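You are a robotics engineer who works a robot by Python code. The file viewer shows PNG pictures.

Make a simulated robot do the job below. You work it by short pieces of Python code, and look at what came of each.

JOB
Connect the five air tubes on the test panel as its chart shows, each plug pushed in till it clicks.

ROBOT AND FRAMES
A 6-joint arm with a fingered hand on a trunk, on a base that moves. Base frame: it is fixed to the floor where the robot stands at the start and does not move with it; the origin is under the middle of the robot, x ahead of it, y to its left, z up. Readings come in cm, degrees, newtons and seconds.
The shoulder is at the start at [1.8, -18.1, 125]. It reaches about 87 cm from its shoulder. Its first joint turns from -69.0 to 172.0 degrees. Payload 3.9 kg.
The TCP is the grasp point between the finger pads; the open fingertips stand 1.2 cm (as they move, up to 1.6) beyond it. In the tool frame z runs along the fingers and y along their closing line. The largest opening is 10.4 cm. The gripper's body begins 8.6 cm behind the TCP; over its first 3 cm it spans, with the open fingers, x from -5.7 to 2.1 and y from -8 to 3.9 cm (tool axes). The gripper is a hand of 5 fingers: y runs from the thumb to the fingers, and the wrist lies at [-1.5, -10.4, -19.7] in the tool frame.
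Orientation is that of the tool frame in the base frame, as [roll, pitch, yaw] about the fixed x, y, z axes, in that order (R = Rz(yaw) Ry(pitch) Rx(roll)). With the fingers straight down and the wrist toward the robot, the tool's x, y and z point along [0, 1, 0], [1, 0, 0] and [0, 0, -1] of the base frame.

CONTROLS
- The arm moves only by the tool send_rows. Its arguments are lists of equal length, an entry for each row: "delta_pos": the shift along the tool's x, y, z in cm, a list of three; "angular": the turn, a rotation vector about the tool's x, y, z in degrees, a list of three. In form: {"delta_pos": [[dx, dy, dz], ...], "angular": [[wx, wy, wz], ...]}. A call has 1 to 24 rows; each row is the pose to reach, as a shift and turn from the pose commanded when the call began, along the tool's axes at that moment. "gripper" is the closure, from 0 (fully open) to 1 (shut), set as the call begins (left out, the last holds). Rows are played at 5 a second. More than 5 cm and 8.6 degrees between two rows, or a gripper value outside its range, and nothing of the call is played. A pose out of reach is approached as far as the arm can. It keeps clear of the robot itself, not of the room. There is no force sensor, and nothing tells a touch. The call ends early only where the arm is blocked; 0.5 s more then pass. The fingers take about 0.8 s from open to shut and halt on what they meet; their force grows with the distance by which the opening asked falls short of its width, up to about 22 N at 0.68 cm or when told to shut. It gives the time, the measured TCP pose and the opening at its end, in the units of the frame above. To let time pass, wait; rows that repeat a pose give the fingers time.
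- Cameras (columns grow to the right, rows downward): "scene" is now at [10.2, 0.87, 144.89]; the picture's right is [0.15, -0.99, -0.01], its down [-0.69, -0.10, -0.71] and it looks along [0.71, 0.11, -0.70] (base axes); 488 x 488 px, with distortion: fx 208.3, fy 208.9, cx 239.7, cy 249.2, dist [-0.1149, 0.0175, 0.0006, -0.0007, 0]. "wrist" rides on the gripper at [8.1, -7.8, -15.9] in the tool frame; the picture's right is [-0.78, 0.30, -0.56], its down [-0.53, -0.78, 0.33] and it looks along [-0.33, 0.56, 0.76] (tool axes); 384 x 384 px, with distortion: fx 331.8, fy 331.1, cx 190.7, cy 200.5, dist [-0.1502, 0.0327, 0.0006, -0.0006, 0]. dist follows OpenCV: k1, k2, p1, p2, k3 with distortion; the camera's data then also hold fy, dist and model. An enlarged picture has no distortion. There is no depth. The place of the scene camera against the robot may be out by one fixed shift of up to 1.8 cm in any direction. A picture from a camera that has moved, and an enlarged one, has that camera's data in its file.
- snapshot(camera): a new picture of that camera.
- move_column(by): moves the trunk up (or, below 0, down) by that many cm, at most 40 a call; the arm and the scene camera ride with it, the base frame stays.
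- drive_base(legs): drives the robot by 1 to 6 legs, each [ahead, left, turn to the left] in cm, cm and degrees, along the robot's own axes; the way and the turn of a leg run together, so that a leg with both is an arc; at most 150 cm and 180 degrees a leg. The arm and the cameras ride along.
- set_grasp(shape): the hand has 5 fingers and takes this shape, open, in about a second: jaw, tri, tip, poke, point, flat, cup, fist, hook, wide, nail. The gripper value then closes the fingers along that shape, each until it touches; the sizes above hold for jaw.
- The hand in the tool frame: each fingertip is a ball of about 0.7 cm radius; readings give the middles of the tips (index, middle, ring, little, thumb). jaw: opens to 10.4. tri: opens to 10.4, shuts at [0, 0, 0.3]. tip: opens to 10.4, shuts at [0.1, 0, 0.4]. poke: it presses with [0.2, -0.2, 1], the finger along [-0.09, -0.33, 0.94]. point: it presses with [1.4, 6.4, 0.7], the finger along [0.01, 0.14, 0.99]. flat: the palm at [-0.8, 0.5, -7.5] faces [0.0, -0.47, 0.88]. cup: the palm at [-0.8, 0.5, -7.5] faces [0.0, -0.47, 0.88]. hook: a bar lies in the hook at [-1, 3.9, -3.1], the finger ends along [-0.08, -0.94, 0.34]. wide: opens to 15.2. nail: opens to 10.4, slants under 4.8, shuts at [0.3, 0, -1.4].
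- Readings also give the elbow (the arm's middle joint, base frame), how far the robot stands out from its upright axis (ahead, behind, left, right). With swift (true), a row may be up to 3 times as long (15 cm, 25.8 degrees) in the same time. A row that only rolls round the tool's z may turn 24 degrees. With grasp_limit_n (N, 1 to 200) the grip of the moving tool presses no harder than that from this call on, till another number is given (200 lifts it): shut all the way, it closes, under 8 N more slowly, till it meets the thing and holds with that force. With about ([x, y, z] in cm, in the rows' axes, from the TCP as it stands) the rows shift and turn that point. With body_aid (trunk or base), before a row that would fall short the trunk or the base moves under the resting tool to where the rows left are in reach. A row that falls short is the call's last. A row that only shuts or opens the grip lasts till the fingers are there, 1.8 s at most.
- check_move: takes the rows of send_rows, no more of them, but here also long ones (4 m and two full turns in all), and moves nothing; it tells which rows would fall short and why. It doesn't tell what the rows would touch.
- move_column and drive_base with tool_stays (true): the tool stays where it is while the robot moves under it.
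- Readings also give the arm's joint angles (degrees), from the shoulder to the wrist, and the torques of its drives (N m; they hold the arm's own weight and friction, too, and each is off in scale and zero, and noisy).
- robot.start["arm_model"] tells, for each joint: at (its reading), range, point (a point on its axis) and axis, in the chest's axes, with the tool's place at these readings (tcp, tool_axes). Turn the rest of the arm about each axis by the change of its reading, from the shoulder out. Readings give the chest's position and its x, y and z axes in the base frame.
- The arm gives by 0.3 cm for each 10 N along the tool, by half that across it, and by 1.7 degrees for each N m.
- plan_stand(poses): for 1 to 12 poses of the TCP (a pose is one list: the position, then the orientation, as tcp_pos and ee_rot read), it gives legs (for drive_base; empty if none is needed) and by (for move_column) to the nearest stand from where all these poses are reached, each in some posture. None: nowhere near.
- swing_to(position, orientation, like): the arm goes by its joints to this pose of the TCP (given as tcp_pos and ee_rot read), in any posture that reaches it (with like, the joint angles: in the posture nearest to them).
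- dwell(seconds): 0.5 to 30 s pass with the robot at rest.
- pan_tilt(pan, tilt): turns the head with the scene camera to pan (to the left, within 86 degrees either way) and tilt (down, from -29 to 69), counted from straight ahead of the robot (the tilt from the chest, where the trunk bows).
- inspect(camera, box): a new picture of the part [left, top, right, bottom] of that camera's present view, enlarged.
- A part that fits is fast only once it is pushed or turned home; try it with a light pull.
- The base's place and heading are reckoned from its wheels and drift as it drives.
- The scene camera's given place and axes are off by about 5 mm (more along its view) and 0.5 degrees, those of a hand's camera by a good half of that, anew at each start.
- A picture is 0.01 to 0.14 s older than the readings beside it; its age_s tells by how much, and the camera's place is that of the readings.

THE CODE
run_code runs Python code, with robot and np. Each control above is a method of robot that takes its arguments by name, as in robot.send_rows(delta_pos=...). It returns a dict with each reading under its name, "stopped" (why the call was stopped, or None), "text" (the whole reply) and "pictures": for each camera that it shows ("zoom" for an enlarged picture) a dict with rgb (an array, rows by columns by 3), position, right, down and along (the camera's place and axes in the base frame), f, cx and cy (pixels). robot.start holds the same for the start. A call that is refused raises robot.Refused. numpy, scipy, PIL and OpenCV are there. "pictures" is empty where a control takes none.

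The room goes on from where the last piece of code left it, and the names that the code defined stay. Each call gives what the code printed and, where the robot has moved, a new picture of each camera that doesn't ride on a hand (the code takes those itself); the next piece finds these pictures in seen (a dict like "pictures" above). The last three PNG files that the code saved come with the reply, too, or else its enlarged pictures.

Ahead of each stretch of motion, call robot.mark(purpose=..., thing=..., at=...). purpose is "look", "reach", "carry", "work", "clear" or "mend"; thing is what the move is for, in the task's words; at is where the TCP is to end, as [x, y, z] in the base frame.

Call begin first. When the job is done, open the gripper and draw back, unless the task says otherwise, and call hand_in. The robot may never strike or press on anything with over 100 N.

Request:
begin()

```text
The code runs in /workdir/runs/start0.
clock: 0.0
tcp_pos: [41.19, -45.25, 123.33]
ee_rot: [-180.0, -0.1, 90.0]
finger_gap: 10.39
shape: jaw
fingertips: [[0.6, 5.77, 0.24], [-1.05, 5.93, 0.37], [-2.74, 5.86, 0.06], [-4.3, 5.72, -1.81], [0.04, -5.94, 0.23]]
joint angles: [36.7, 85.9, 0.0, 116.0, 85.3, -90.0, 25.8]
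joint torques: [7.22, 10.96, -1.55, -0.67, -1.07, 0.57, -0.13]
elbow: [5.67, -51.2, 124.78]
trunk travel left (down, up): [-35.4, 10.3]
robot x, y, heading: [-0.12, -0.15, 0.2]
stands out: [48.8, 28.4, 28.4, 58.3]
chest position: [-2.18, -0.48, 124.95]
chest axes: [[0.9996, 0.0001, -0.0297], [0.0, 1.0, 0.0041], [0.0297, -0.004, 0.9995]]
head pan, tilt: [8.4, 42.7]
at 0 s; pictures: scene
```

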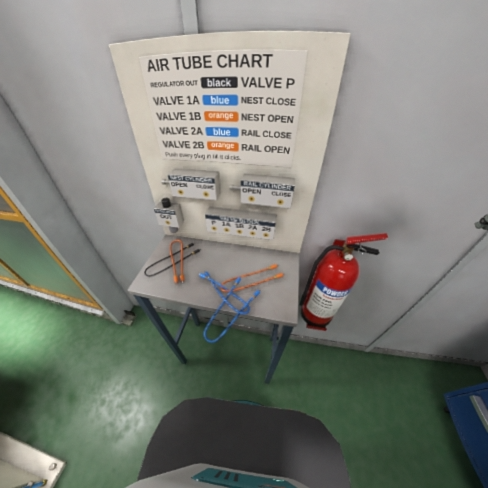

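```python
import numpy as np, json
from PIL import Image
print(robot.start.keys())
print(robot.start['arm_model'])
print({k:v for k,v in robot.start['pictures']['scene'].items() if k!='rgb'})
a=robot.inspect(camera='scene',box=[130,40,320,180])
b=robot.inspect(camera='scene',box=[145,160,305,260])
c=robot.inspect(camera='scene',box=[130,225,310,355])
print(a['text'])
print({k:(v if k!='rgb' else v.shape) for k,v in a['pictures']['zoom'].items()})
```

```text
dict_keys(['stopped', 'text', 'clock', 'tcp_pos', 'ee_rot', 'finger_gap', 'shape', 'fingertips', 'joint angles', 'joint torques', 'elbow', 'trunk travel left (down, up)', 'robot x, y, heading', 'stands out', 'chest position', 'chest axes', 'head pan, tilt', 'pictures', 'arm_model'])
{'at': [36.69, 85.9, 0.0, 116.01, 85.3, -90.04, 25.83], 'range': [[-66.0, 170.0], [-23.0, 147.0], [0.0, 0.0], [2.0, 144.0], [-164.0, 164.0], [-115.0, 115.0], [-172.0, 172.0]], 'point': [[3.96, -10.65, 0.15], [3.96, -17.62, 0.18], [4.38, -27.53, -0.35], [7.77, -50.63, 0.2], [15.74, -49.04, 6.27], [32.3, -45.53, 19.55], [35.74, -45.56, 15.26]], 'axis': [[-0.0001, -1.0, 0.004], [-0.8017, -0.0023, -0.5977], [0.0, 0.0, 0.0], [-0.5962, -0.0682, 0.8], [0.7018, 0.4396, 0.5605], [0.3397, -0.8982, 0.279], [0.6256, -0.0057, -0.7802]], 'slides': [False, False, False, False, False, False, False], 'tcp': [43.33, -44.17, 0.14], 'tool_axes': [[0.0003, 1.0, -0.0071], [0.9995, -0.0001, 0.0301], [0.0301, -0.0071, -0.9995]]}
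{'position': array([ 10.2 ,   0.87, 144.89]), 'right': array([ 0.1468, -0.9891, -0.0084]), 'down': array([-0.6924, -0.0967, -0.715 ]), 'along': array([ 0.7064,  0.1108, -0.6991]), 'f': 208.3, 'cx': 239.7, 'cy': 249.2, 'fy': 208.9, 'dist': array([-0.1149,  0.0175,  0.0006, -0.0007,  0.    ]), 'model': 'radial', 'age_s': 0.027}
2.20 times; it has an f, cx and cy of its own
{'position': array([ 10.2 ,   0.87, 144.89]), 'right': array([ 0.1468, -0.9891, -0.0084]), 'down': array([-0.6924, -0.0967, -0.715 ]), 'along': array([ 0.7064,  0.1108, -0.6991]), 'f': 457.7, 'cx': 282.5, 'cy': 590.4, 'age_s': 0.027, 'rgb': (488, 488, 3)}
at 0 s; pictures: 002_zoom.png, 003_zoom.png, 004_zoom.png
```

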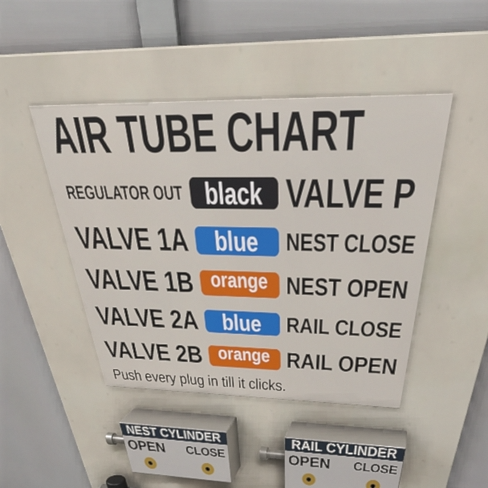

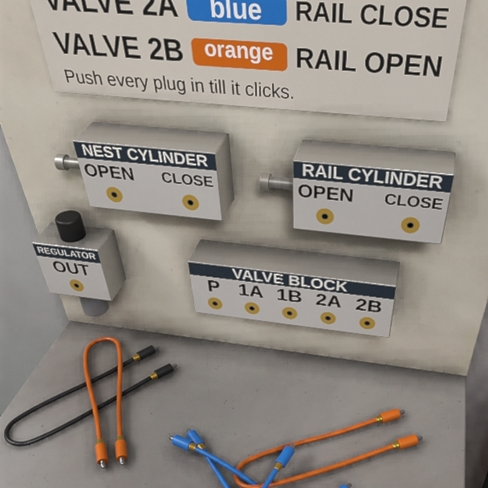

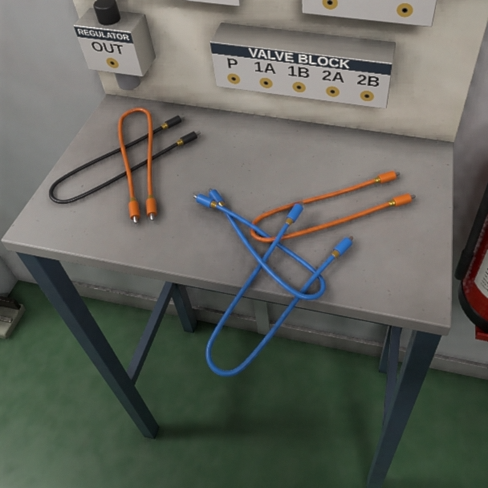

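```python
import cv2
def show(pic,name,scale=2):
    im=cv2.resize(pic['rgb'],None,fx=scale,fy=scale,interpolation=cv2.INTER_CUBIC)
    Image.fromarray(im).save(name)
Z0={}
Z0['a']=robot.inspect(camera='scene',box=[135,225,215,305])['pictures']['zoom']
Z0['b']=robot.inspect(camera='scene',box=[190,255,290,355])['pictures']['zoom']
Z0['c']=robot.inspect(camera='scene',box=[195,170,300,255])['pictures']['zoom']
for k in 'abc': show(Z0[k],f'z{k}.png')
```

```text
at 0 s; pictures: za.png, zb.png, zc.png
```

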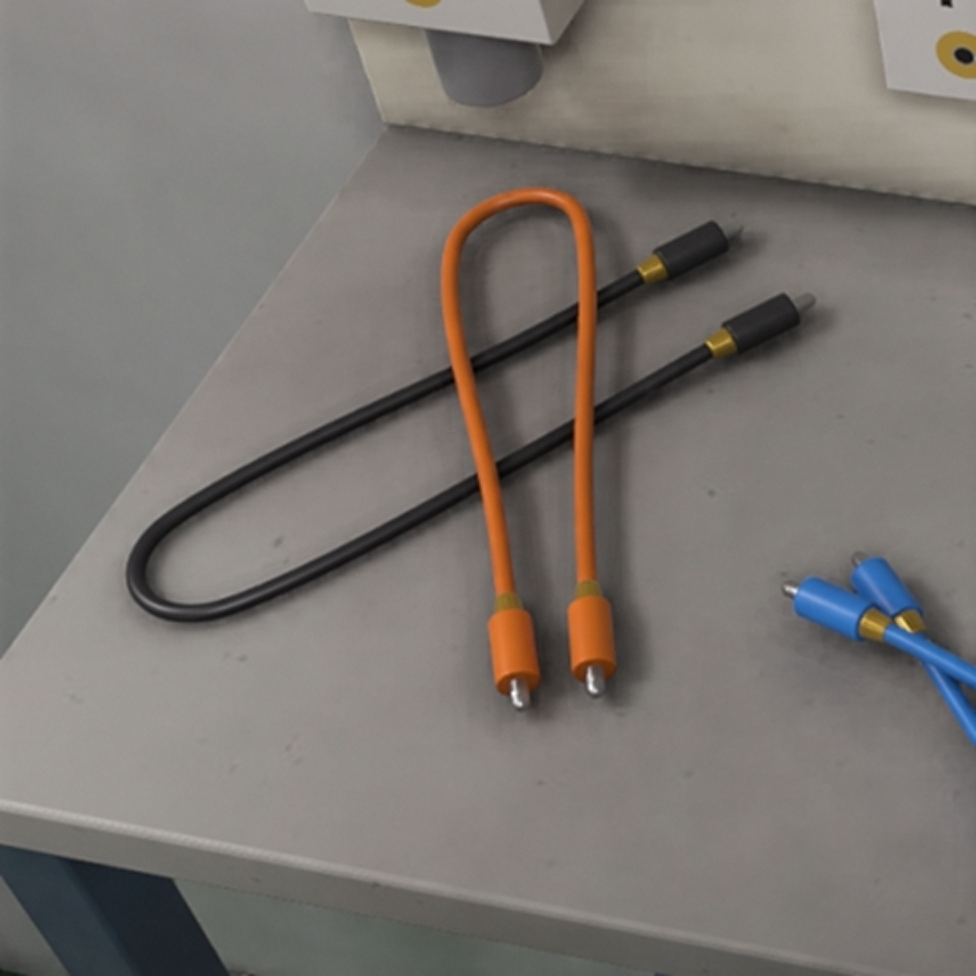

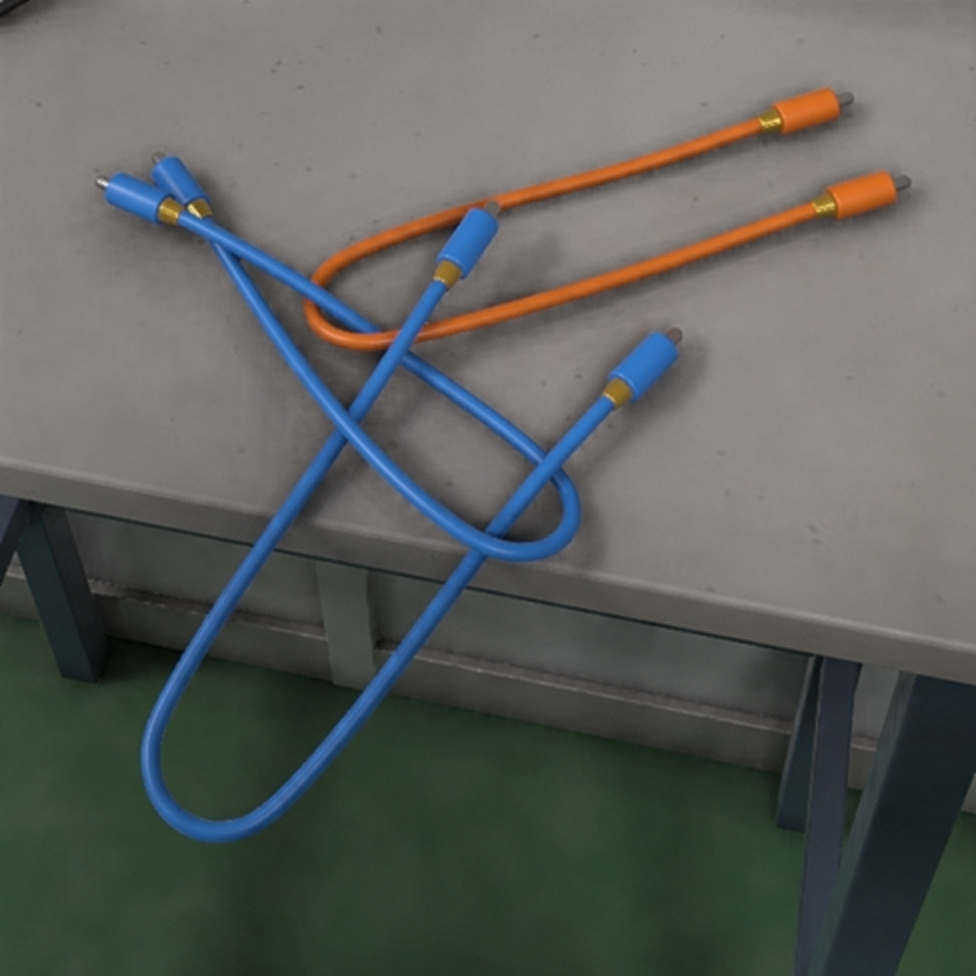

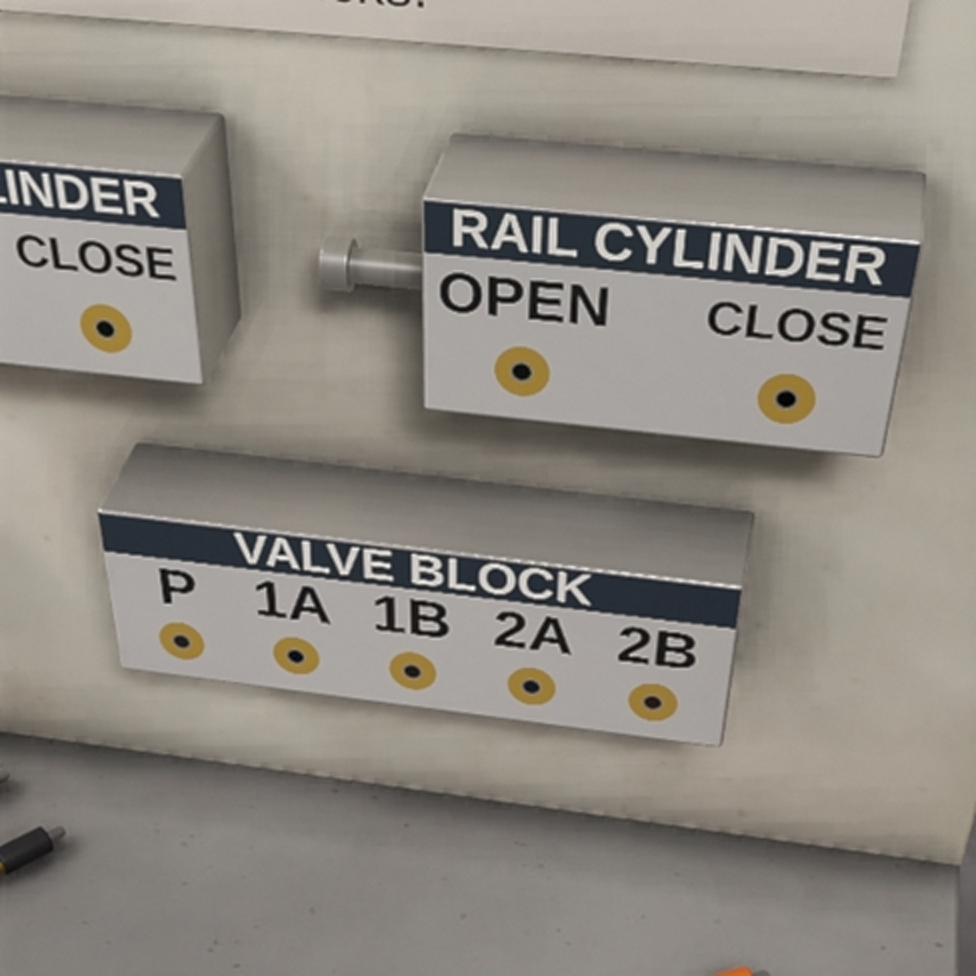

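```python
from scipy.spatial.transform import Rotation as Rot
from scipy.optimize import least_squares
np.set_printoptions(precision=3,suppress=True,linewidth=160)
def ray(pic,u,v):
    f=pic['f']; fy=pic.get('fy',f)
    if 'dist' in pic:
        K=np.array([[f,0,pic['cx']],[0,fy,pic['cy']],[0,0,1.]])
        x,y=cv2.undistortPointsIter(np.array([[[u,v]]],float),K,np.array(pic['dist']),None,None,(3,100,1e-10))[0,0]
    else:
        x=(u-pic['cx'])/f; y=(v-pic['cy'])/fy
    d=x*pic['right']+y*pic['down']+pic['along']
    return np.array(pic['position'],float),d/np.linalg.norm(d)
def proj(pic,P):
    P=np.atleast_2d(P)-pic['position']
    X=np.stack([P@pic['right'],P@pic['down'],P@pic['along']],1)
    f=pic['f']; fy=pic.get('fy',f)
    K=np.array([[f,0,pic['cx']],[0,fy,pic['cy']],[0,0,1.]])
    d=np.array(pic['dist']) if 'dist' in pic else np.zeros(5)
    return cv2.projectPoints(X,np.zeros(3),np.zeros(3),K,d)[0][:,0]
def onz(pic,u,v,z):
    o,d=ray(pic,u,v); return o+d*(z-o[2])/d[2]
def onplane(pic,u,v,p0,n):
    o,d=ray(pic,u,v); return o+d*((np.array(p0)-o)@n)/(d@n)
def tri(rays):
    A=np.zeros((3,3));b=np.zeros(3)
    for o,d in rays:
        M=np.eye(3)-np.outer(d,d);A+=M;b+=M@o
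    p=np.linalg.solve(A,b)
    return p,[np.linalg.norm(np.cross(p-o,d)) for o,d in rays]
def up(u,v,s=2): return ((u+.5)/s-.5,(v+.5)/s-.5)
w=robot.snapshot(camera='wrist')
W0=w['pictures']['wrist']; print({k:v for k,v in W0.items() if k!='rgb'})
show(W0,'w.png')
S0=robot.start['pictures']['scene']
Z0['t']=robot.inspect(camera='scene',box=[115,215,315,415])['pictures']['zoom']
show(Z0['t'],'t.png')
Z0['p']=robot.inspect(camera='scene',box=[145,160,305,260])['pictures']['zoom']
show(Z0['p'],'p.png')
```

```text
{'position': array([ 33.49, -37.14, 139.26]), 'right': array([ 0.296, -0.776,  0.556]), 'down': array([-0.777, -0.534, -0.332]), 'along': array([ 0.555, -0.334, -0.762]), 'f': 331.8, 'cx': 190.7, 'cy': 200.5, 'fy': 331.1, 'dist': array([-0.15 ,  0.033,  0.001, -0.001,  0.   ]), 'model': 'radial', 'age_s': 0.043}
at 0 s; pictures: w.png, t.png, p.png
```

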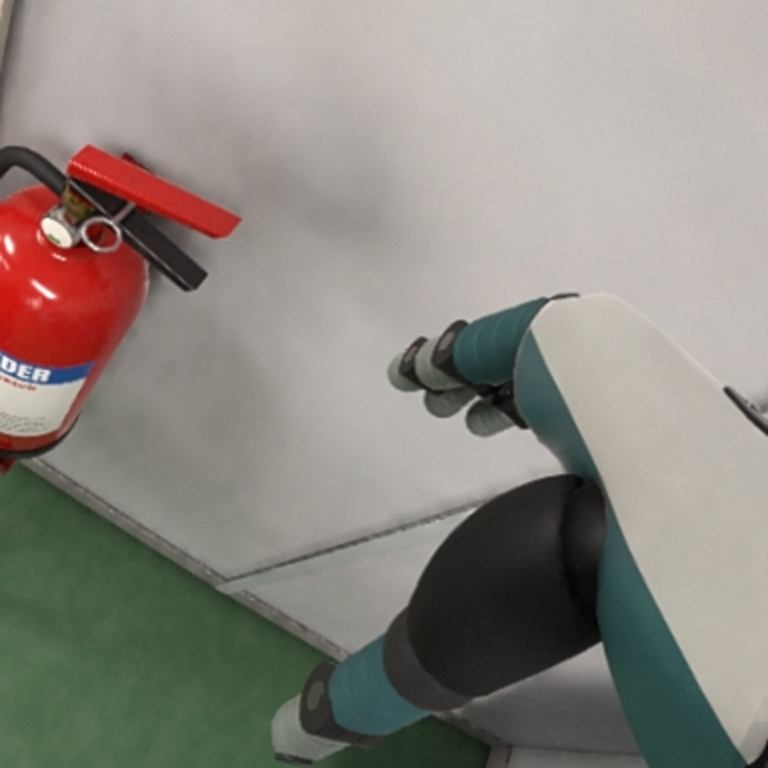

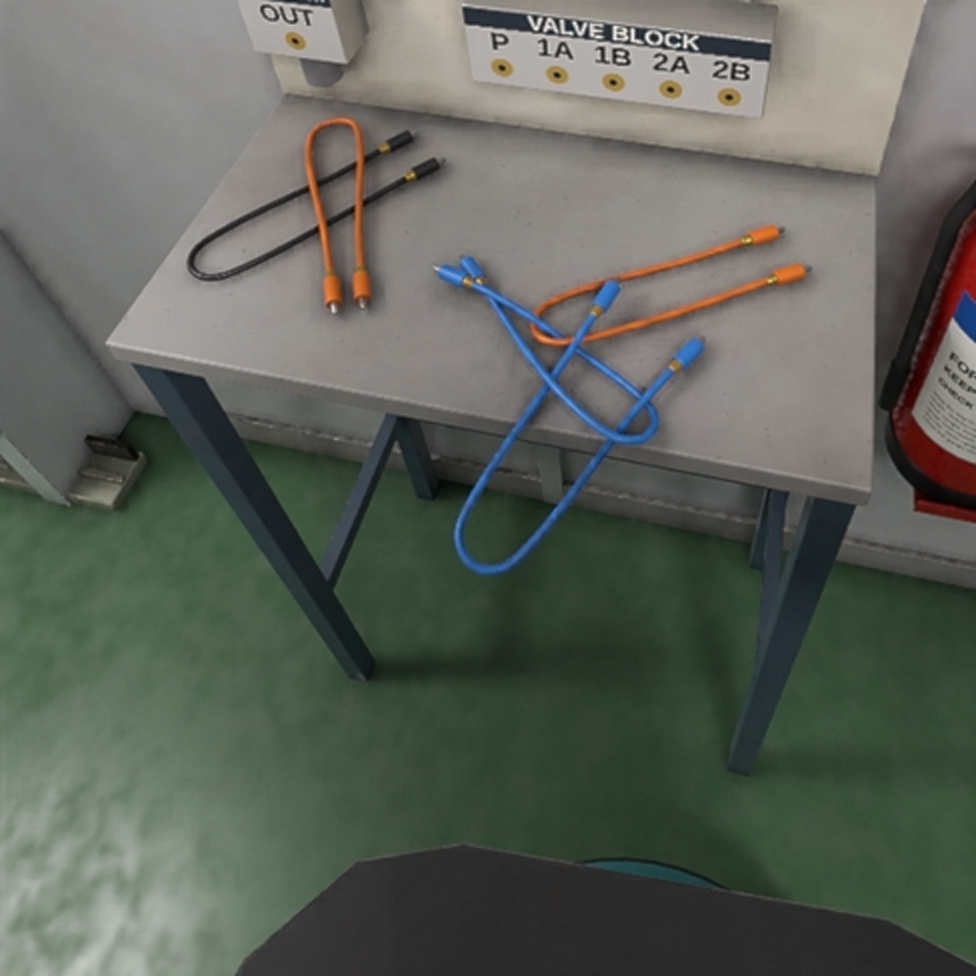

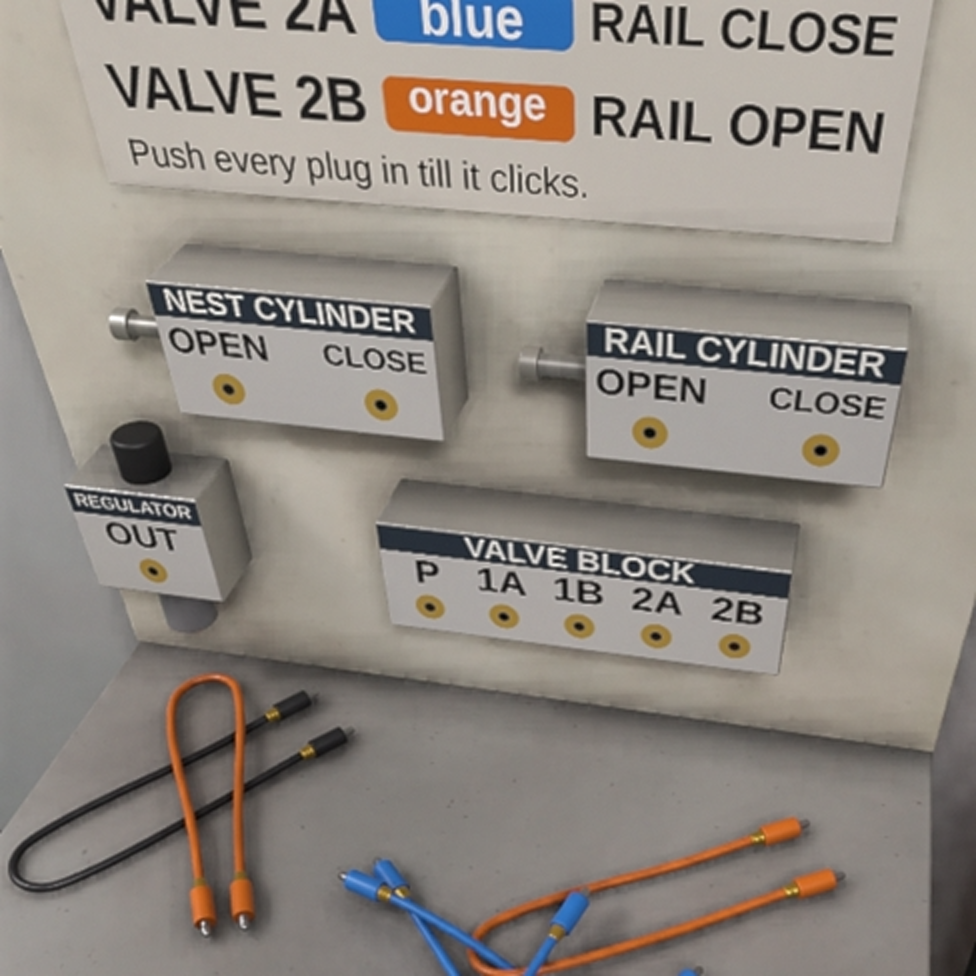

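```python
T=Z0['t']
fl=onz(T,*up(362,680),0); fr=onz(T,*up(739,774),0); bl=onz(T,*up(425,499),0)
print(fl,fr,bl)
for z in [70,74,78,82,86,90]:
    print(z,[onz(T,*up(*p),z).round(1) for p in [(107,343),(869,492),(879,177),(284,95)]])
# leg tops
for z in [70,74,78,82,86,90]:
    print(z,[onz(T,*up(*p),z).round(1) for p in [(133,364),(180,372),(808,497),(855,506)]])
print([onz(T,*up(*p),0).round(1) for p in [(348,676),(367,680),(728,771),(750,775)]])
```

```text
[45.41  44.085  0.   ] [ 41.797 -10.147   0.   ] [72.807 43.033  0.   ]
70 [array([53.4, 58.3, 70. ]), array([ 48.6, -14.8,  70. ]), array([ 87.1, -17.8,  70. ]), array([91.6, 56.2, 70. ])]
74 [array([51.1, 55.2, 74. ]), array([ 46.5, -14. ,  74. ]), array([ 83. , -16.8,  74. ]), array([87.2, 53.2, 74. ])]
78 [array([48.8, 52.1, 78. ]), array([ 44.5, -13.1,  78. ]), array([ 78.9, -15.8,  78. ]), array([82.9, 50.3, 78. ])]
82 [array([46.5, 49.1, 82. ]), array([ 42.4, -12.3,  82. ]), array([ 74.8, -14.8,  82. ]), array([78.5, 47.3, 82. ])]
86 [array([44.2, 46. , 86. ]), array([ 40.4, -11.4,  86. ]), array([ 70.7, -13.8,  86. ]), array([74.2, 44.4, 86. ])]
90 [array([41.9, 42.9, 90. ]), array([ 38.3, -10.6,  90. ]), array([ 66.6, -12.8,  90. ]), array([69.8, 41.4, 90. ])]
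70 [array([51.5, 54.5, 70. ]), array([51.4, 49.5, 70. ]), array([47.4, -9.6, 70. ]), array([ 47.2, -13.6,  70. ])]
74 [array([49.3, 51.6, 74. ]), array([49.2, 46.9, 74. ]), array([45.4, -9.1, 74. ]), array([ 45.2, -12.8,  74. ])]
78 [array([47.1, 48.8, 78. ]), array([47. , 44.3, 78. ]), array([43.4, -8.5, 78. ]), array([ 43.2, -12. ,  78. ])]
82 [array([44.9, 45.9, 82. ]), array([44.8, 41.7, 82. ]), array([41.4, -8. , 82. ]), array([ 41.2, -11.2,  82. ])]
86 [array([42.7, 43. , 86. ]), array([42.6, 39.1, 86. ]), array([39.5, -7.4, 86. ]), array([ 39.3, -10.5,  86. ])]
90 [array([40.5, 40.2, 90. ]), array([40.4, 36.5, 90. ]), array([37.5, -6.8, 90. ]), array([37.3, -9.7, 90. ])]
[array([45.6, 46.3,  0. ]), array([45.5, 43.4,  0. ]), array([41.9, -8.7,  0. ]), array([ 41.9, -11.6,   0. ])]
at 0 s; pictures: none, as the robot has not moved
```

```python
print('floor', [onz(S0,*p,0).round(0) for p in [(103,316),(0,285),(130,325),(63,463),(0,432),(48,487),(445,395),(487,383),(480,487)]])
print('dark', [onz(S0,*p,z).round(0) for z in (30,60,100) for p in [(187,400),(300,412),(140,470),(350,480)]])
ZT=84.0
c=[onz(T,*up(*p),ZT) for p in [(107,343),(869,492),(879,177),(284,95)]]
e=(c[3]-c[2])+(c[0]-c[1]); e/=np.linalg.norm(e); n=np.array([e[1],-e[0],0]); print(c,e,n,np.degrees(np.arctan2(n[1],n[0])))
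P=Z0['p']
ports_px={'NO':(228,389),'NC':(381,405),'RO':(649,432),'RC':(820,450),'REG':(153,570),'P':(429,606),'1A':(503,616),'1B':(579,626),'2A':(656,636),'2B':(734,646)}
# block depth from top-edge back corner on the panel
for nm,bk,fr_ in [('nest',(457,267),(432,310)),('rail',(909,305),(906,350)),('valve',(800,523),(792,575)),('reg',(229,459),(196,502))]:
    B=onplane(P,*up(*bk),c[2],n); F=onz(P,*up(*fr_),B[2]); print(nm,B,F,(B-F)@n,(B-F)@e)
for k,v in ports_px.items(): print(k,onplane(P,*up(*v),c[2]-4.5*n,n))
A=Z0['a'];B=Z0['b']
pl={'k1':(A,(742,230),(660,264)),'k2':(A,(815,298),(730,338)),'oA1':(A,(520,708),(511,612)),'oA2':(A,(597,696),(589,600)),
'oB1':(B,(853,97),(779,118)),'oB2':(B,(911,180),(833,203)),'b1f':(B,(96,181),(162,208)),'b1n':(B,(155,154),(196,203)),'b2l':(B,(496,202),(451,265)),'b2r':(B,(678,329),(622,386))}
for k,(pic,t,r) in pl.items():
    t=onz(pic,*up(*t),ZT+.8);r=onz(pic,*up(*r),ZT+.8);d=t-r
    print(k,t,r,np.linalg.norm(d).round(2),np.degrees(np.arctan2(d[1],d[0])).round(0))
```

```text
floor [array([ 67., 120.,   0.]), array([ 74., 250.,   0.]), array([64., 94.,  0.]), array([-18.,  93.,   0.]), array([-14., 141.,   0.]), array([-26.,  95.,   0.]), array([  44., -125.,    0.]), array([  53., -159.,    0.]), array([   6., -120.,    0.])]
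dark [array([22., 29., 30.]), array([ 25., -24.,  30.]), array([-7., 41., 30.]), array([  2., -44.,  30.]), array([19., 22., 60.]), array([ 21., -18.,  60.]), array([-3., 30., 60.]), array([  4., -32.,  60.]), array([ 15.,  12., 100.]), array([ 16.,  -9., 100.]), array([  3.,  16., 100.]), array([  7., -17., 100.])]
[array([45.342, 47.541, 84.   ]), array([ 41.416, -11.861,  84.   ]), array([ 72.752, -14.341,  84.   ]), array([76.36, 45.85, 84.  ])] [0.063 0.998 0.   ] [ 0.998 -0.063  0.   ] -3.6044706437365766
nest [ 74.768  17.649 115.986] [ 69.432  17.798 115.986] 5.333862714279351 0.1864241429307813
rail [ 73.219  -6.929 115.995] [ 68.181  -6.568 115.995] 5.051278314752937 -0.043823103271056735
valve [ 73.472  -2.922 101.729] [ 68.153  -2.565 101.729] 5.330339557318001 -0.021799739854851032
reg [ 75.824  34.413 101.681] [ 70.729  34.717 101.681] 5.103805074303947 0.016689075973106808
NO [ 71.1    31.011 109.567]
NC [ 70.511  21.66  109.559]
RO [ 69.536   6.17  109.609]
RC [ 68.948  -3.165 109.592]
REG [71.647 39.686 95.178]
P [70.422 20.236 95.162]
1A [70.108 15.261 95.128]
1B [69.792 10.249 95.117]
2A [69.479  5.27  95.117]
2B [69.167  0.327 95.127]
k1 [71.775 29.841 84.8  ] [69.615 32.241 84.8  ] 3.23 -48.0
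k2 [68.686 26.192 84.8  ] [66.329 28.589 84.8  ] 3.36 -45.0
oA1 [50.161 30.128 84.8  ] [53.648 31.753 84.8  ] 3.85 -155.0
oA2 [50.92 27.96 84.8 ] [54.453 29.481 84.8  ] 3.85 -157.0
oB1 [64.316 -5.696 84.8  ] [62.773 -2.771 84.8  ] 3.31 -62.0
oB2 [60.303 -7.993 84.8  ] [58.737 -5.008 84.8  ] 3.37 -62.0
b1f [55.788 23.552 84.8  ] [54.857 20.636 84.8  ] 3.06 72.0
b1n [57.439 21.623 84.8  ] [55.279 19.393 84.8  ] 3.1 46.0
b2l [56.959  7.887 84.8  ] [53.761  9.137 84.8  ] 3.43 -21.0
b2r [52.096  0.466 84.8  ] [49.393  2.255 84.8  ] 3.24 -33.0
at 0 s; pictures: none, as the robot has not moved
```

```python
AM=robot.start['arm_model']
J=[0,1,3,4,5,6]
PT=np.array(AM['point'])[J];AX=np.array(AM['axis'])[J];AX/=np.linalg.norm(AX,axis=1)[:,None]
Q0=np.array(AM['at'])[J];RG=np.array(AM['range'])[J]
T0p=np.array(AM['tcp']);T0R=Rot.from_matrix(np.array(AM['tool_axes']).T).as_matrix()
def rod(a,t):
    K=np.array([[0,-a[2],a[1]],[a[2],0,-a[0]],[-a[1],a[0],0]]);return np.eye(3)+np.sin(t)*K+(1-np.cos(t))*K@K
def fk(q,full=False):
    R=np.eye(3);t=np.zeros(3);pts=[];axs=[]
    for i in range(6):
        pts.append(R@PT[i]+t);axs.append(R@AX[i])
        Ri=rod(AX[i],np.radians(q[i]-Q0[i]));t=R@(PT[i]-Ri@PT[i])+t;R=R@Ri
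    if full: return R@T0p+t,R@T0R,np.array(pts),np.array(axs)
    return R@T0p+t,R@T0R
def logR(R): return cv2.Rodrigues(R)[0][:,0]
def ik(p,R,q,it=40):
    q=np.array(q,float)
    for _ in range(it):
        pp,RR,pts,axs=fk(q,True)
        er=np.r_[p-pp,20*logR(R@RR.T)]
        if np.linalg.norm(er)<0.02: break
        Jm=np.vstack([np.cross(axs,pp-pts).T,20*axs.T])
        dq=np.linalg.solve(Jm.T@Jm+0.5*np.eye(6),Jm.T@er)
        m=np.abs(dq).max(); dq*=min(1,0.4/m)
        q=np.clip(q+np.degrees(dq),RG[:,0],RG[:,1])
    return q,np.linalg.norm(er)
def Rz(d): return Rot.from_euler('z',d,degrees=True).as_matrix()
CH0p=np.array(robot.start['chest position']);CH0R=Rot.from_matrix(np.array(robot.start['chest axes']).T).as_matrix()
def chest_at(x,y,h,dz=0):
    return Rz(h)@CH0p+np.array([x,y,dz]),Rz(h)@CH0R
def toolR(yaw,th,roll=0,pitch=0):
    # plug axis a at yaw (pitch up); tool tilted th from upright; roll about a
    t=np.radians(th)
    R=np.array([[np.cos(t),0,np.sin(t)],[0,-1,0],[np.sin(t),0,-np.cos(t)]]).T
    return Rz(yaw)@Rot.from_euler('y',-pitch,degrees=True).as_matrix()@Rot.from_euler('x',roll,degrees=True).as_matrix()@R
def ikw(p,R,ch,q=Q0): return ik(ch[1].T@(np.array(p,float)-ch[0]),ch[1].T@R,q)
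def path_ik(poses,ch,q=Q0,n=6):
    out=[]
    p0,R0=fk(q);p0=ch[1]@p0+ch[0];R0=ch[1]@R0
    for p,R in poses:
        w=logR(R@R0.T)
        for s in np.linspace(0,1,n+1)[1:]:
            q,er=ikw(p0+(np.array(p)-p0)*s,cv2.Rodrigues(w*s)[0]@R0,ch,q)
        out.append((q.round(0),round(er,2)));p0,R0=np.array(p,float),R
    return out
tests={'2B':([68,0.3,95.4],toolR(-3.6,40)),'RC':([68,-3,110],toolR(-3.6,40)),'NO':([69.5,31,110],toolR(-3.6,40)),'REG':([70,39.7,95.4],toolR(-3.6,40)),
'k2':([67,28,85],toolR(-45,40)),'oB2':([59.5,-6,85],toolR(-62,40)),'b1f':([55,21,85],toolR(72,40)),'b1n':([56,20,85],toolR(46,40)),'b2r':([50,1.5,86],toolR(-33,40))}
for st in [(8,25,0,0),(8,35,0,0),(8,35,-4,-10),(10,30,20,0),(10,20,30,0),(10,20,30,-10),(10,45,-4,-5)]:
    ch=chest_at(*st);print(st)
    for k,v in tests.items():
        q,er=path_ik([v],ch,n=10)[0]
        pts=fk(q,True)[2]@ch[1].T+ch[0]
        print('   ',k,q,er,'elb',pts[2].round(0),'wr',pts[4].round(0))
```

```text
(8, 25, 0, 0)
    2B [ 28. -14.  84. -54. -78. 105.] 0.01 elb [27. 15. 97.] wr [ 55.  12. 109.]
    RC [-38. 147. 121.  58. -42. 172.] 16.52 elb [ 30. -11. 144.] wr [ 50.  -4. 121.]
    NO [ 49. -23.  61. -87. -97. 116.] 27.68 elb [ 34.  20. 106.] wr [ 61.  24. 120.]
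    REG [ 48. -23.  32. -84. -92. 147.] 31.05 elb [ 34.  20. 106.] wr [ 63.  29. 104.]
    k2 [-66. 147. 126.  38. -36. 172.] 51.33 elb [ 37. -11. 133.] wr [ 40.  -0. 103.]
    oB2 [-66. 147. 115.  86. -36. 172.] 30.56 elb [ 37. -11. 133.] wr [ 45.  -8. 102.]
    b1f [ -1. -23. 113.   2. -64.  20.] 0.85 elb [11. 20. 94.] wr [41. 11. 99.]
    b1n [ -4. -23. 109. -30. -48.  43.] 11.13 elb [10. 20. 94.] wr [39. 11. 99.]
    b2r [-66. 147. 139.  43. -58. 172.] 33.52 elb [ 37. -11. 133.] wr [ 34.   3. 104.]
(8, 35, 0, 0)
    2B [ 28.   1.  86. -39. -79. 103.] 0.01 elb [27. 16. 97.] wr [ 55.  12. 109.]
    RC [-39. 147. 112.  58. -47. 172.] 8.82 elb [ 30.  -1. 144.] wr [ 53.   4. 123.]
    NO [ 46. -23.  72. -80. -92. 107.] 17.6 elb [ 33.  30. 105.] wr [ 59.  31. 122.]
    REG [-60. 147. 127.  26. -40. 172.] 44.62 elb [ 36.  -1. 135.] wr [ 41.  11. 107.]
    k2 [-66. 147. 123.  48. -35. 172.] 44.76 elb [ 37.  -1. 133.] wr [ 42.   8. 103.]
    oB2 [-66. 147.  96. 101. -46. 172.] 19.84 elb [ 37.  -1. 133.] wr [ 52.  -5. 106.]
    b1f [ -1.   0. 117.  20. -65.  32.] 0.01 elb [11. 17. 92.] wr [ 41.  11. 100.]
    b1n [ -4. -16. 114. -14. -55.  51.] 0.01 elb [10. 26. 93.] wr [39. 17. 99.]
    b2r [  5.  -8.  98. -60. -90. 130.] 0.01 elb [15. 22. 92.] wr [ 44.  18. 100.]
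(8, 35, -4, -10)
    2B [-46. 147. 113.  52. -43. 172.] 15.68 elb [ 30.  -3. 131.] wr [ 50.   2. 107.]
    RC [  59.    1.   86.  -37. -100.   82.] 0.0 elb [ 38.  14. 100.] wr [ 55.   8. 124.]
    NO [  59.  -23.   68.  -78. -100.  101.] 21.62 elb [ 37.  28. 101.] wr [ 60.  28. 121.]
    REG [ 43. -23.  61. -90. -91. 118.] 30.42 elb [32. 28. 94.] wr [ 60.  31. 104.]
    k2 [-57. 147. 132.  36. -37. 172.] 45.75 elb [ 32.  -3. 127.] wr [39.  9. 99.]
    oB2 [  44.   -2.   57.  -55. -110.  148.] 0.0 elb [33. 16. 92.] wr [62. 11. 99.]
    b1f [  9.  -7. 126.  15. -85.  31.] 0.01 elb [16. 20. 83.] wr [41. 11. 99.]
    b1n [  6. -23. 123. -18. -73.  39.] 2.65 elb [15. 29. 85.] wr [39. 16. 99.]
    b2r [ 14. -15. 106. -67. -95. 113.] 0.01 elb [19. 25. 84.] wr [ 44.  18. 100.]
(10, 30, 20, 0)
    2B [-51. 127. 123.  39. -75. 172.] 14.15 elb [ 43.  -5. 135.] wr [ 54.  11. 110.]
    RC [-18. 108. 129.  45. -91. 172.] 2.69 elb [ 35. -14. 134.] wr [ 55.   8. 124.]
    NO [-35. 147. 135.  51. -37. 172.] 26.48 elb [ 42.   3. 145.] wr [ 52.  19. 120.]
    REG [-57. 147. 127.  42. -39. 172.] 36.73 elb [ 48.   5. 137.] wr [ 52.  18. 108.]
    k2 [-66. 147. 125.  66. -32. 172.] 40.07 elb [ 49.   6. 133.] wr [ 51.  15. 102.]
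    oB2 [  17.   18.   78.  -30. -115.  166.] 3.56 elb [32.  8. 95.] wr [62. 11. 99.]
    b1f [-66. 130. 122. -32. -64. 172.] 14.69 elb [ 46.  -3. 130.] wr [ 44.  13. 104.]
    b1n [-66. 147. 131.   1. -84. 172.] 19.28 elb [ 49.   6. 133.] wr [ 43.  19. 105.]
    b2r [-66. 143. 139.  60. -78. 172.] 30.66 elb [ 49.   4. 132.] wr [ 43.  15. 103.]
(10, 20, 30, 0)
    2B [-50. 131. 129.  49. -80. 172.] 17.7 elb [ 49.  -7. 136.] wr [ 55.  11. 110.]
    RC [  22.   33.  122.  -25. -115.  111.] 6.41 elb [ 40.  -4. 100.] wr [ 55.   9. 124.]
    NO [-35. 147. 134.  57. -34. 172.] 28.85 elb [ 46.  -1. 145.] wr [ 54.  16. 120.]
    REG [-57. 147. 124.  51. -34. 172.] 38.28 elb [ 51.   2. 137.] wr [ 55.  15. 108.]
    k2 [-65. 147. 123.  74. -27. 172.] 40.8 elb [ 53.   3. 133.] wr [ 55.  11. 103.]
    oB2 [  14.   17.   87.  -25. -115. -172.] 10.93 elb [34.  2. 95.] wr [ 62.  11. 101.]
    b1f [-19.  -4. 127.  -9. -54.  61.] 0.01 elb [12.  3. 93.] wr [41. 11. 99.]
    b1n [-66. 147. 134.  14. -82. 172.] 20.18 elb [ 53.   3. 133.] wr [ 44.  15. 105.]
    b2r [-65. 147. 144.  67. -68. 172.] 34.79 elb [ 53.   3. 133.] wr [ 43.  12. 104.]
(10, 20, 30, -10)
    2B [-30. 126. 136.  57. -89. 172.] 12.85 elb [ 45. -12. 130.] wr [ 54.  11. 110.]
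    RC [  44.   30.  118.  -36. -115.   89.] 9.77 elb [47.  2. 96.] wr [ 54.   9. 125.]
    NO [-35. 147. 109. 164. -39. 172.] 39.32 elb [ 46.  -1. 135.] wr [ 64.   7. 111.]
    REG [-45. 147. 128.  51. -32. 172.] 35.14 elb [ 49.   1. 132.] wr [ 56.  16. 105.]
    k2 [-51. 147. 133.  65. -29. 172.] 41.0 elb [ 50.   2. 129.] wr [ 53.  14. 101.]
    oB2 [  36.   43.  132.   71. -115. -127.] 44.07 elb [46. -6. 97.] wr [ 57.   9. 122.]
    b1f [-11.  -6. 142.  -9. -77.  56.] 0.0 elb [15.  6. 82.] wr [41. 11. 99.]
    b1n [ -7. -23. 134. -42. -68.  65.] 2.92 elb [13. 16. 84.] wr [39. 16. 99.]
    b2r [   1.   -6.  123.  -70. -115.  127.] 4.06 elb [21. 10. 82.] wr [ 44.  18. 100.]
(10, 45, -4, -5)
    2B [ 33.  11.  88. -26. -82.  96.] 0.01 elb [29. 19. 94.] wr [ 55.  12. 109.]
    RC [ 50.  17.  89. -20. -96.  85.] 0.0 elb [ 35.  15. 101.] wr [ 55.   8. 124.]
    NO [ 49. -23.  83. -73. -93.  92.] 12.15 elb [ 36.  38. 101.] wr [ 57.  35. 123.]
    REG [-52. 147. 129.  27. -41. 172.] 36.81 elb [ 33.   7. 134.] wr [ 43.  19. 107.]
    k2 [-62. 147. 126.  48. -37. 172.] 40.67 elb [ 35.   7. 130.] wr [ 42.  16. 100.]
    oB2 [  41.    9.   52.  -45. -100.  151.] 0.0 elb [33. 20. 97.] wr [62. 11. 99.]
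    b1f [ -1.  23. 122.  38. -65.  41.] 0.01 elb [11. 14. 89.] wr [41. 11. 99.]
    b1n [ -2.   4. 123.   3. -67.  56.] 0.01 elb [11. 24. 87.] wr [39. 17. 99.]
    b2r [  8.   6. 105. -45. -95. 122.] 0.01 elb [17. 23. 88.] wr [ 44.  18. 100.]
at 0 s; pictures: none, as the robot has not moved
```

```python
import time
def ik_best(p,R,ch,seeds=([20,15,85,-20,-80,90],[0,20,110,30,-70,30])):
    best=None
    for s in seeds:
        q,er=ikw(p,R,ch,s)
        if best is None or er<best[1]: best=(q,er)
        if er<0.05: break
    return best
def margin(q):
    m=np.minimum(q-RG[:,0],RG[:,1]-q); m[2]=min(m[2],q[2]-20); return m.min()
ops={}
for k,p in {'REG':[69.5,39.7,95.4],'P':[68,20.3,95.4],'2B':[67,0.4,95.4],'NO':[69,31,110],'RC':[67,-3,110]}.items():
    ops[k]=(p,toolR(-3.6,40,45))
ops.update({'k2':([67,28,85],toolR(-45,40)),'oB2':([59.5,-6,85],toolR(-62,40)),'b1f':([55,21,85],toolR(72,40)),'b1n':([56,20,85],toolR(46,40)),'b2r':([50,1.5,86],toolR(-33,40)),'b2l':([54,9,87],toolR(-21,40))})
print(toolR(0,40,45)@np.array([-1.5,-10.4,-19.7]))
t0=time.time()
ys=list(range(0,70,8))
for dz in (0,9):
  for x,h in [(0,-4),(12,-4),(5,20)]:
    print('dz',dz,'x',x,'h',h,'     ',ys)
    for k,(p,R) in ops.items():
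        row=[]
        for y in ys:
            q,er=ik_best(p,R,chest_at(x,y,h,dz))
            row.append('%3d'%margin(q) if er<0.05 else '  .')
        print('   %4s'%k,' '.join(row))
print(time.time()-t0)
```

```text
[-13.812  -2.635  17.343]
dz 0 x 0 h -4       [0, 8, 16, 24, 32, 40, 48, 56, 64]
    REG   .   .   .   .   .   .   2  10  20
      P   .   .   .   .   4  14  24  33  29
     2B   .   .   9  19  29  35  23   .   .
     NO   .   .   .   .   .   1  11  15  18
     RC   .   2  12  12  15  20  17   .   .
     k2   .   .   .   .   .   .   .   .   .
    oB2   .   .   .   .   .   .   .   .   .
    b1f   .   .   .   .  12  26  40  51  49
    b1n   .   .   .   .   1  15  29  42  52
    b2r   .   .   .   .   8  19  29  37  36
    b2l   .   .   .   .   0  10  21  31  40
dz 0 x 12 h -4       [0, 8, 16, 24, 32, 40, 48, 56, 64]
    REG   .   .   .   .   .   .   .   5  18
      P   .   .   .   .   .  11  17  21  28
     2B   .   .   2  16  18  24  31  36  20
     NO   .   .   .   .   .   .   .   .   .
     RC   .   .   .   .   .   7  14  19   .
     k2   .   .   .   .   .   .   0   7  15
    oB2   .   .   0   6   9  14  16   9   .
    b1f   .   .   .   .   9  23  27  35  47
    b1n   .   .   .   .   .  13  25  31  39
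    b2r   .   .   .   .   3  18  25  28  34
    b2l   .   .   .   .   .   6  22  33  37
dz 0 x 5 h 20       [0, 8, 16, 24, 32, 40, 48, 56, 64]
    REG   .   .   .   .   4  14  17  18  22
      P   .   .   7  18  16  20  15   .   .
     2B  11  15  16  18   3   .   .   .  13
     NO   .   .   .   3   0   .   .   9   .
     RC   .   .   .   5   .   .   .   .   .
     k2   .   .   .   .   .   .   7  12  15
    oB2   .   .   .   .   0   6   8  10   .
    b1f   .   .   5  23  23  27   .   .   .
    b1n   .   .   .   8  26  25  28   .   .
    b2r   .   .   5   8   6   5   1   .   .
    b2l   .   .   .   9  16  13  14   4   .
dz 9 x 0 h -4       [0, 8, 16, 24, 32, 40, 48, 56, 64]
    REG   .   .   .   .   .   .   3  12  20
      P   .   .   .   .   6  15  24  30   9
     2B   .   1  10  19  28  29   .   .   .
     NO   .   .   .   .   .   1  11  21  28
     RC   .   2  13  22  25  30  15   .   .
     k2   .   .   .   .   .   .   .   .   .
    oB2   .   .   .   .   .   .   .   .   .
    b1f   .   .   .   3  14  26  37  46  24
    b1n   .   .   .   .   6  16  28  38  44
    b2r   .   .   .   2  11  19  27  27  11
    b2l   .   .   .   .   4  13  22  30  25
dz 9 x 12 h -4       [0, 8, 16, 24, 32, 40, 48, 56, 64]
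    REG   .   .   .   .   .   .   .   7  20
      P   .   .   .   .   .  12  26  35  40
     2B   .   .   5  19  32  37  42  40   .
     NO   .   .   .   .   .   .   5   9  11
     RC   .   .   8   7  12  19  26  30   .
     k2   .   .   .   .   .   .   .   .   1
    oB2   .   .   .   .   .   1   .   .   .
    b1f   .   .   .   .  13  29  42  50  60
    b1n   .   .   .   .   0  16  31  45  54
    b2r   .   .   .   .   7  20  30  29  29
    b2l   .   .   .   .   .  10  22  34  38
dz 9 x 5 h 20       [0, 8, 16, 24, 32, 40, 48, 56, 64]
    REG   .   .   .   0   6  15  27  30  27
      P   .   1   8  19  31  27  23  23  30
     2B  12  24  29  24  20  21  34  40   .
     NO   .   .   .   4  12   8  10  18   .
     RC   9   5  10   7   .   .   .   .   .
     k2   .   .   .   .   .   .   .   .   2
    oB2   .   .   .   .   .   .   .   .   .
    b1f   .   .   9  23  38  40  38  32   .
    b1n   .   .   2  13  26  42  40  27   .
    b2r   .   0   8  15  15  12   6   2   1
    b2l   .   .   3  11  22  23  19  13   8
13.107890367507935
at 0 s; pictures: none, as the robot has not moved
```

```python
# reference views from the start stand, for stereo later
def zoom(cam,box): return robot.inspect(camera=cam,box=[int(round(b)) for b in box])['pictures']['zoom']
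Z0['l']=zoom('scene',[140,165,222,247]);Z0['r']=zoom('scene',[205,165,297,257])
robot.mark(purpose='look',thing='floor left of the test panel',at=[41.2,-45.3,123.3])
r=robot.pan_tilt(pan=65,tilt=55)
print(r['text'])
```

```text
clock: 1.7
tcp_pos: [41.2, -45.29, 123.3]
ee_rot: [-180.0, -0.1, 90.0]
finger_gap: 10.39
shape: jaw
fingertips: [[0.6, 5.77, 0.24], [-1.05, 5.93, 0.37], [-2.74, 5.86, 0.06], [-4.3, 5.72, -1.81], [0.04, -5.94, 0.23]]
joint angles: [36.4, 86.2, 0.0, 115.9, 85.5, -89.7, 25.8]
joint torques: [7.15, 11.04, -1.15, -0.27, -1.09, 0.54, -0.17]
elbow: [5.38, -51.21, 124.73]
trunk travel left (down, up): [-35.4, 10.3]
robot x, y, heading: [-0.12, -0.15, 0.2]
stands out: [48.8, 28.4, 28.4, 58.3]
chest position: [-2.18, -0.47, 124.95]
chest axes: [[0.9996, 0.0001, -0.0297], [0.0, 1.0, 0.004], [0.0297, -0.004, 0.9996]]
head pan, tilt: [65.0, 55.0]
at 2 s; pictures: scene, 011_zoom.png, 012_zoom.png
```

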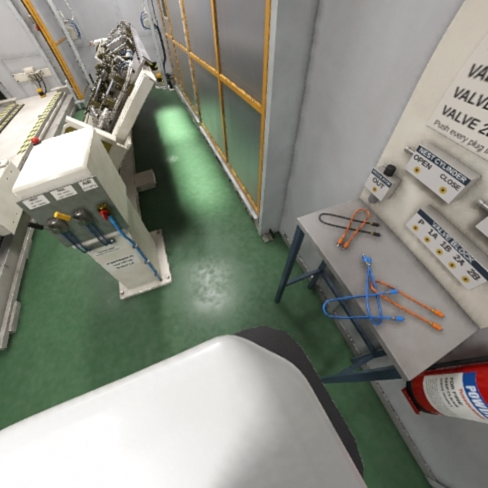

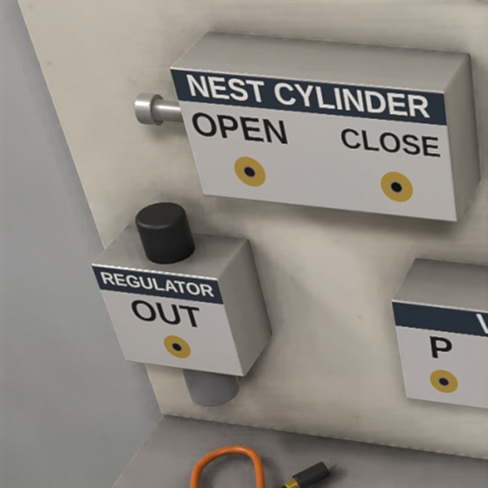

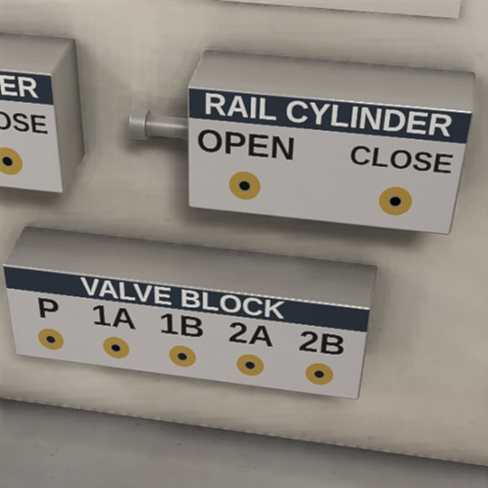

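```python
S1=seen['scene']
print({k:v for k,v in S1.items() if k!='rgb'})
show(S1,'s.png')
print([onz(S1,*p,0).round(0) for p in [(171,281),(121,298),(160,231),(258,235),(266,241),(277,302)]])
for z in (90,100,110): print(z,[onz(S1,*p,z).round(0) for p in [(93,173),(14,190),(90,125),(108,214)]])
print('dark',[[onz(S1,*p,z).round(0) for p in [(240,331),(262,326),(290,335)]] for z in (20,40,60,80)])
```

```text
{'position': array([  3.92,   7.08, 143.13]), 'right': array([ 0.906, -0.423, -0.029]), 'down': array([-0.364, -0.74 , -0.566]), 'along': array([ 0.218,  0.523, -0.824]), 'f': 208.3, 'cx': 239.7, 'cy': 249.2, 'fy': 208.9, 'dist': array([-0.115,  0.018,  0.001, -0.001,  0.   ]), 'model': 'radial', 'age_s': 0.018}
[array([-18.,  94.,   0.]), array([-58.,  97.,   0.]), array([-15., 148.,   0.]), array([ 63., 104.,   0.]), array([66., 96.,  0.]), array([46., 45.,  0.])]
90 [array([-26., 111.,  90.]), array([-67., 122.,  90.]), array([-29., 176.,  90.]), array([-20.,  78.,  90.])]
100 [array([-20.,  92., 100.]), array([-54., 101., 100.]), array([-23., 144., 100.]), array([-16.,  64., 100.])]
110 [array([-15.,  72., 110.]), array([-41.,  79., 110.]), array([-17., 112., 110.]), array([-11.,  51., 110.])]
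dark [[array([13., 34., 20.]), array([25., 31., 20.]), array([37., 19., 20.])], [array([11., 29., 40.]), array([22., 27., 40.]), array([32., 17., 40.])], [array([10., 25., 60.]), array([18., 23., 60.]), array([26., 15., 60.])], [array([ 8., 21., 80.]), array([15., 19., 80.]), array([21., 13., 80.])]]
at 2 s; pictures: s.png
```

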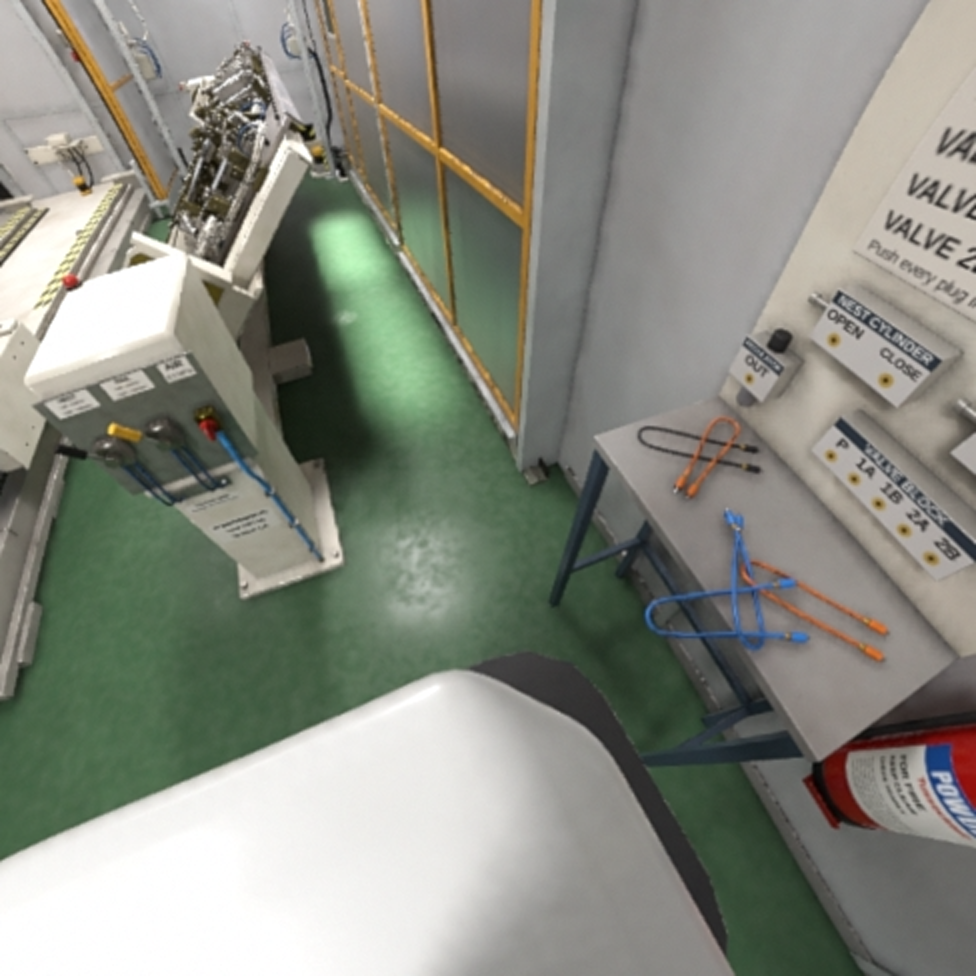

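```python
robot.mark(purpose='reach',thing='stand at the test panel',at=[49,9,123])
r=robot.pan_tilt(pan=-30,tilt=47)
r=robot.drive_base(legs=[[12,57,-4]])
print(r['text'])
```

```text
clock: 7.5
tcp_pos: [51.31, 8.01, 123.38]
ee_rot: [180.0, 0.0, 85.5]
finger_gap: 10.39
shape: jaw
fingertips: [[0.6, 5.77, 0.24], [-1.05, 5.93, 0.37], [-2.74, 5.86, 0.06], [-4.3, 5.72, -1.81], [0.04, -5.94, 0.23]]
joint angles: [36.5, 86.2, 0.0, 116.1, 85.5, -89.7, 25.9]
joint torques: [6.87, 10.83, -1.72, -0.75, -1.05, 0.62, -0.2]
elbow: [15.36, 4.68, 124.96]
trunk travel left (down, up): [-35.4, 10.3]
robot x, y, heading: [13.97, 55.82, -4.5]
stands out: [48.8, 30.0, 29.1, 58.3]
chest position: [11.51, 55.86, 125.0]
chest axes: [[0.9965, -0.0783, -0.0297], [0.0784, 0.9969, 0.0035], [0.0293, -0.0058, 0.9996]]
head pan, tilt: [-30.1, 47.1]
at 8 s; pictures: scene
```

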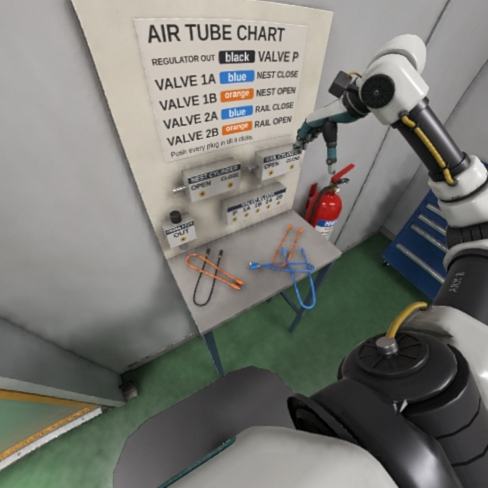

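```python
S2=seen['scene'];print({k:v for k,v in S2.items() if k!='rgb'})
Z2={}
Z2['p']=zoom('scene',[160,135,310,255]);Z2['a']=zoom('scene',[172,232,254,314]);Z2['b']=zoom('scene',[240,220,332,312])
for k in 'pab': show(Z2[k],f'z{k}.png')
W2=robot.snapshot(camera='wrist')['pictures']['wrist']
```

```text
{'position': array([ 21.88,  50.31, 144.19]), 'right': array([-0.568, -0.823,  0.012]), 'down': array([-0.622,  0.419, -0.661]), 'along': array([ 0.539, -0.382, -0.75 ]), 'f': 208.3, 'cx': 239.7, 'cy': 249.2, 'fy': 208.9, 'dist': array([-0.115,  0.018,  0.001, -0.001,  0.   ]), 'model': 'radial', 'age_s': 0.016}
at 8 s; pictures: zp.png, za.png, zb.png
```

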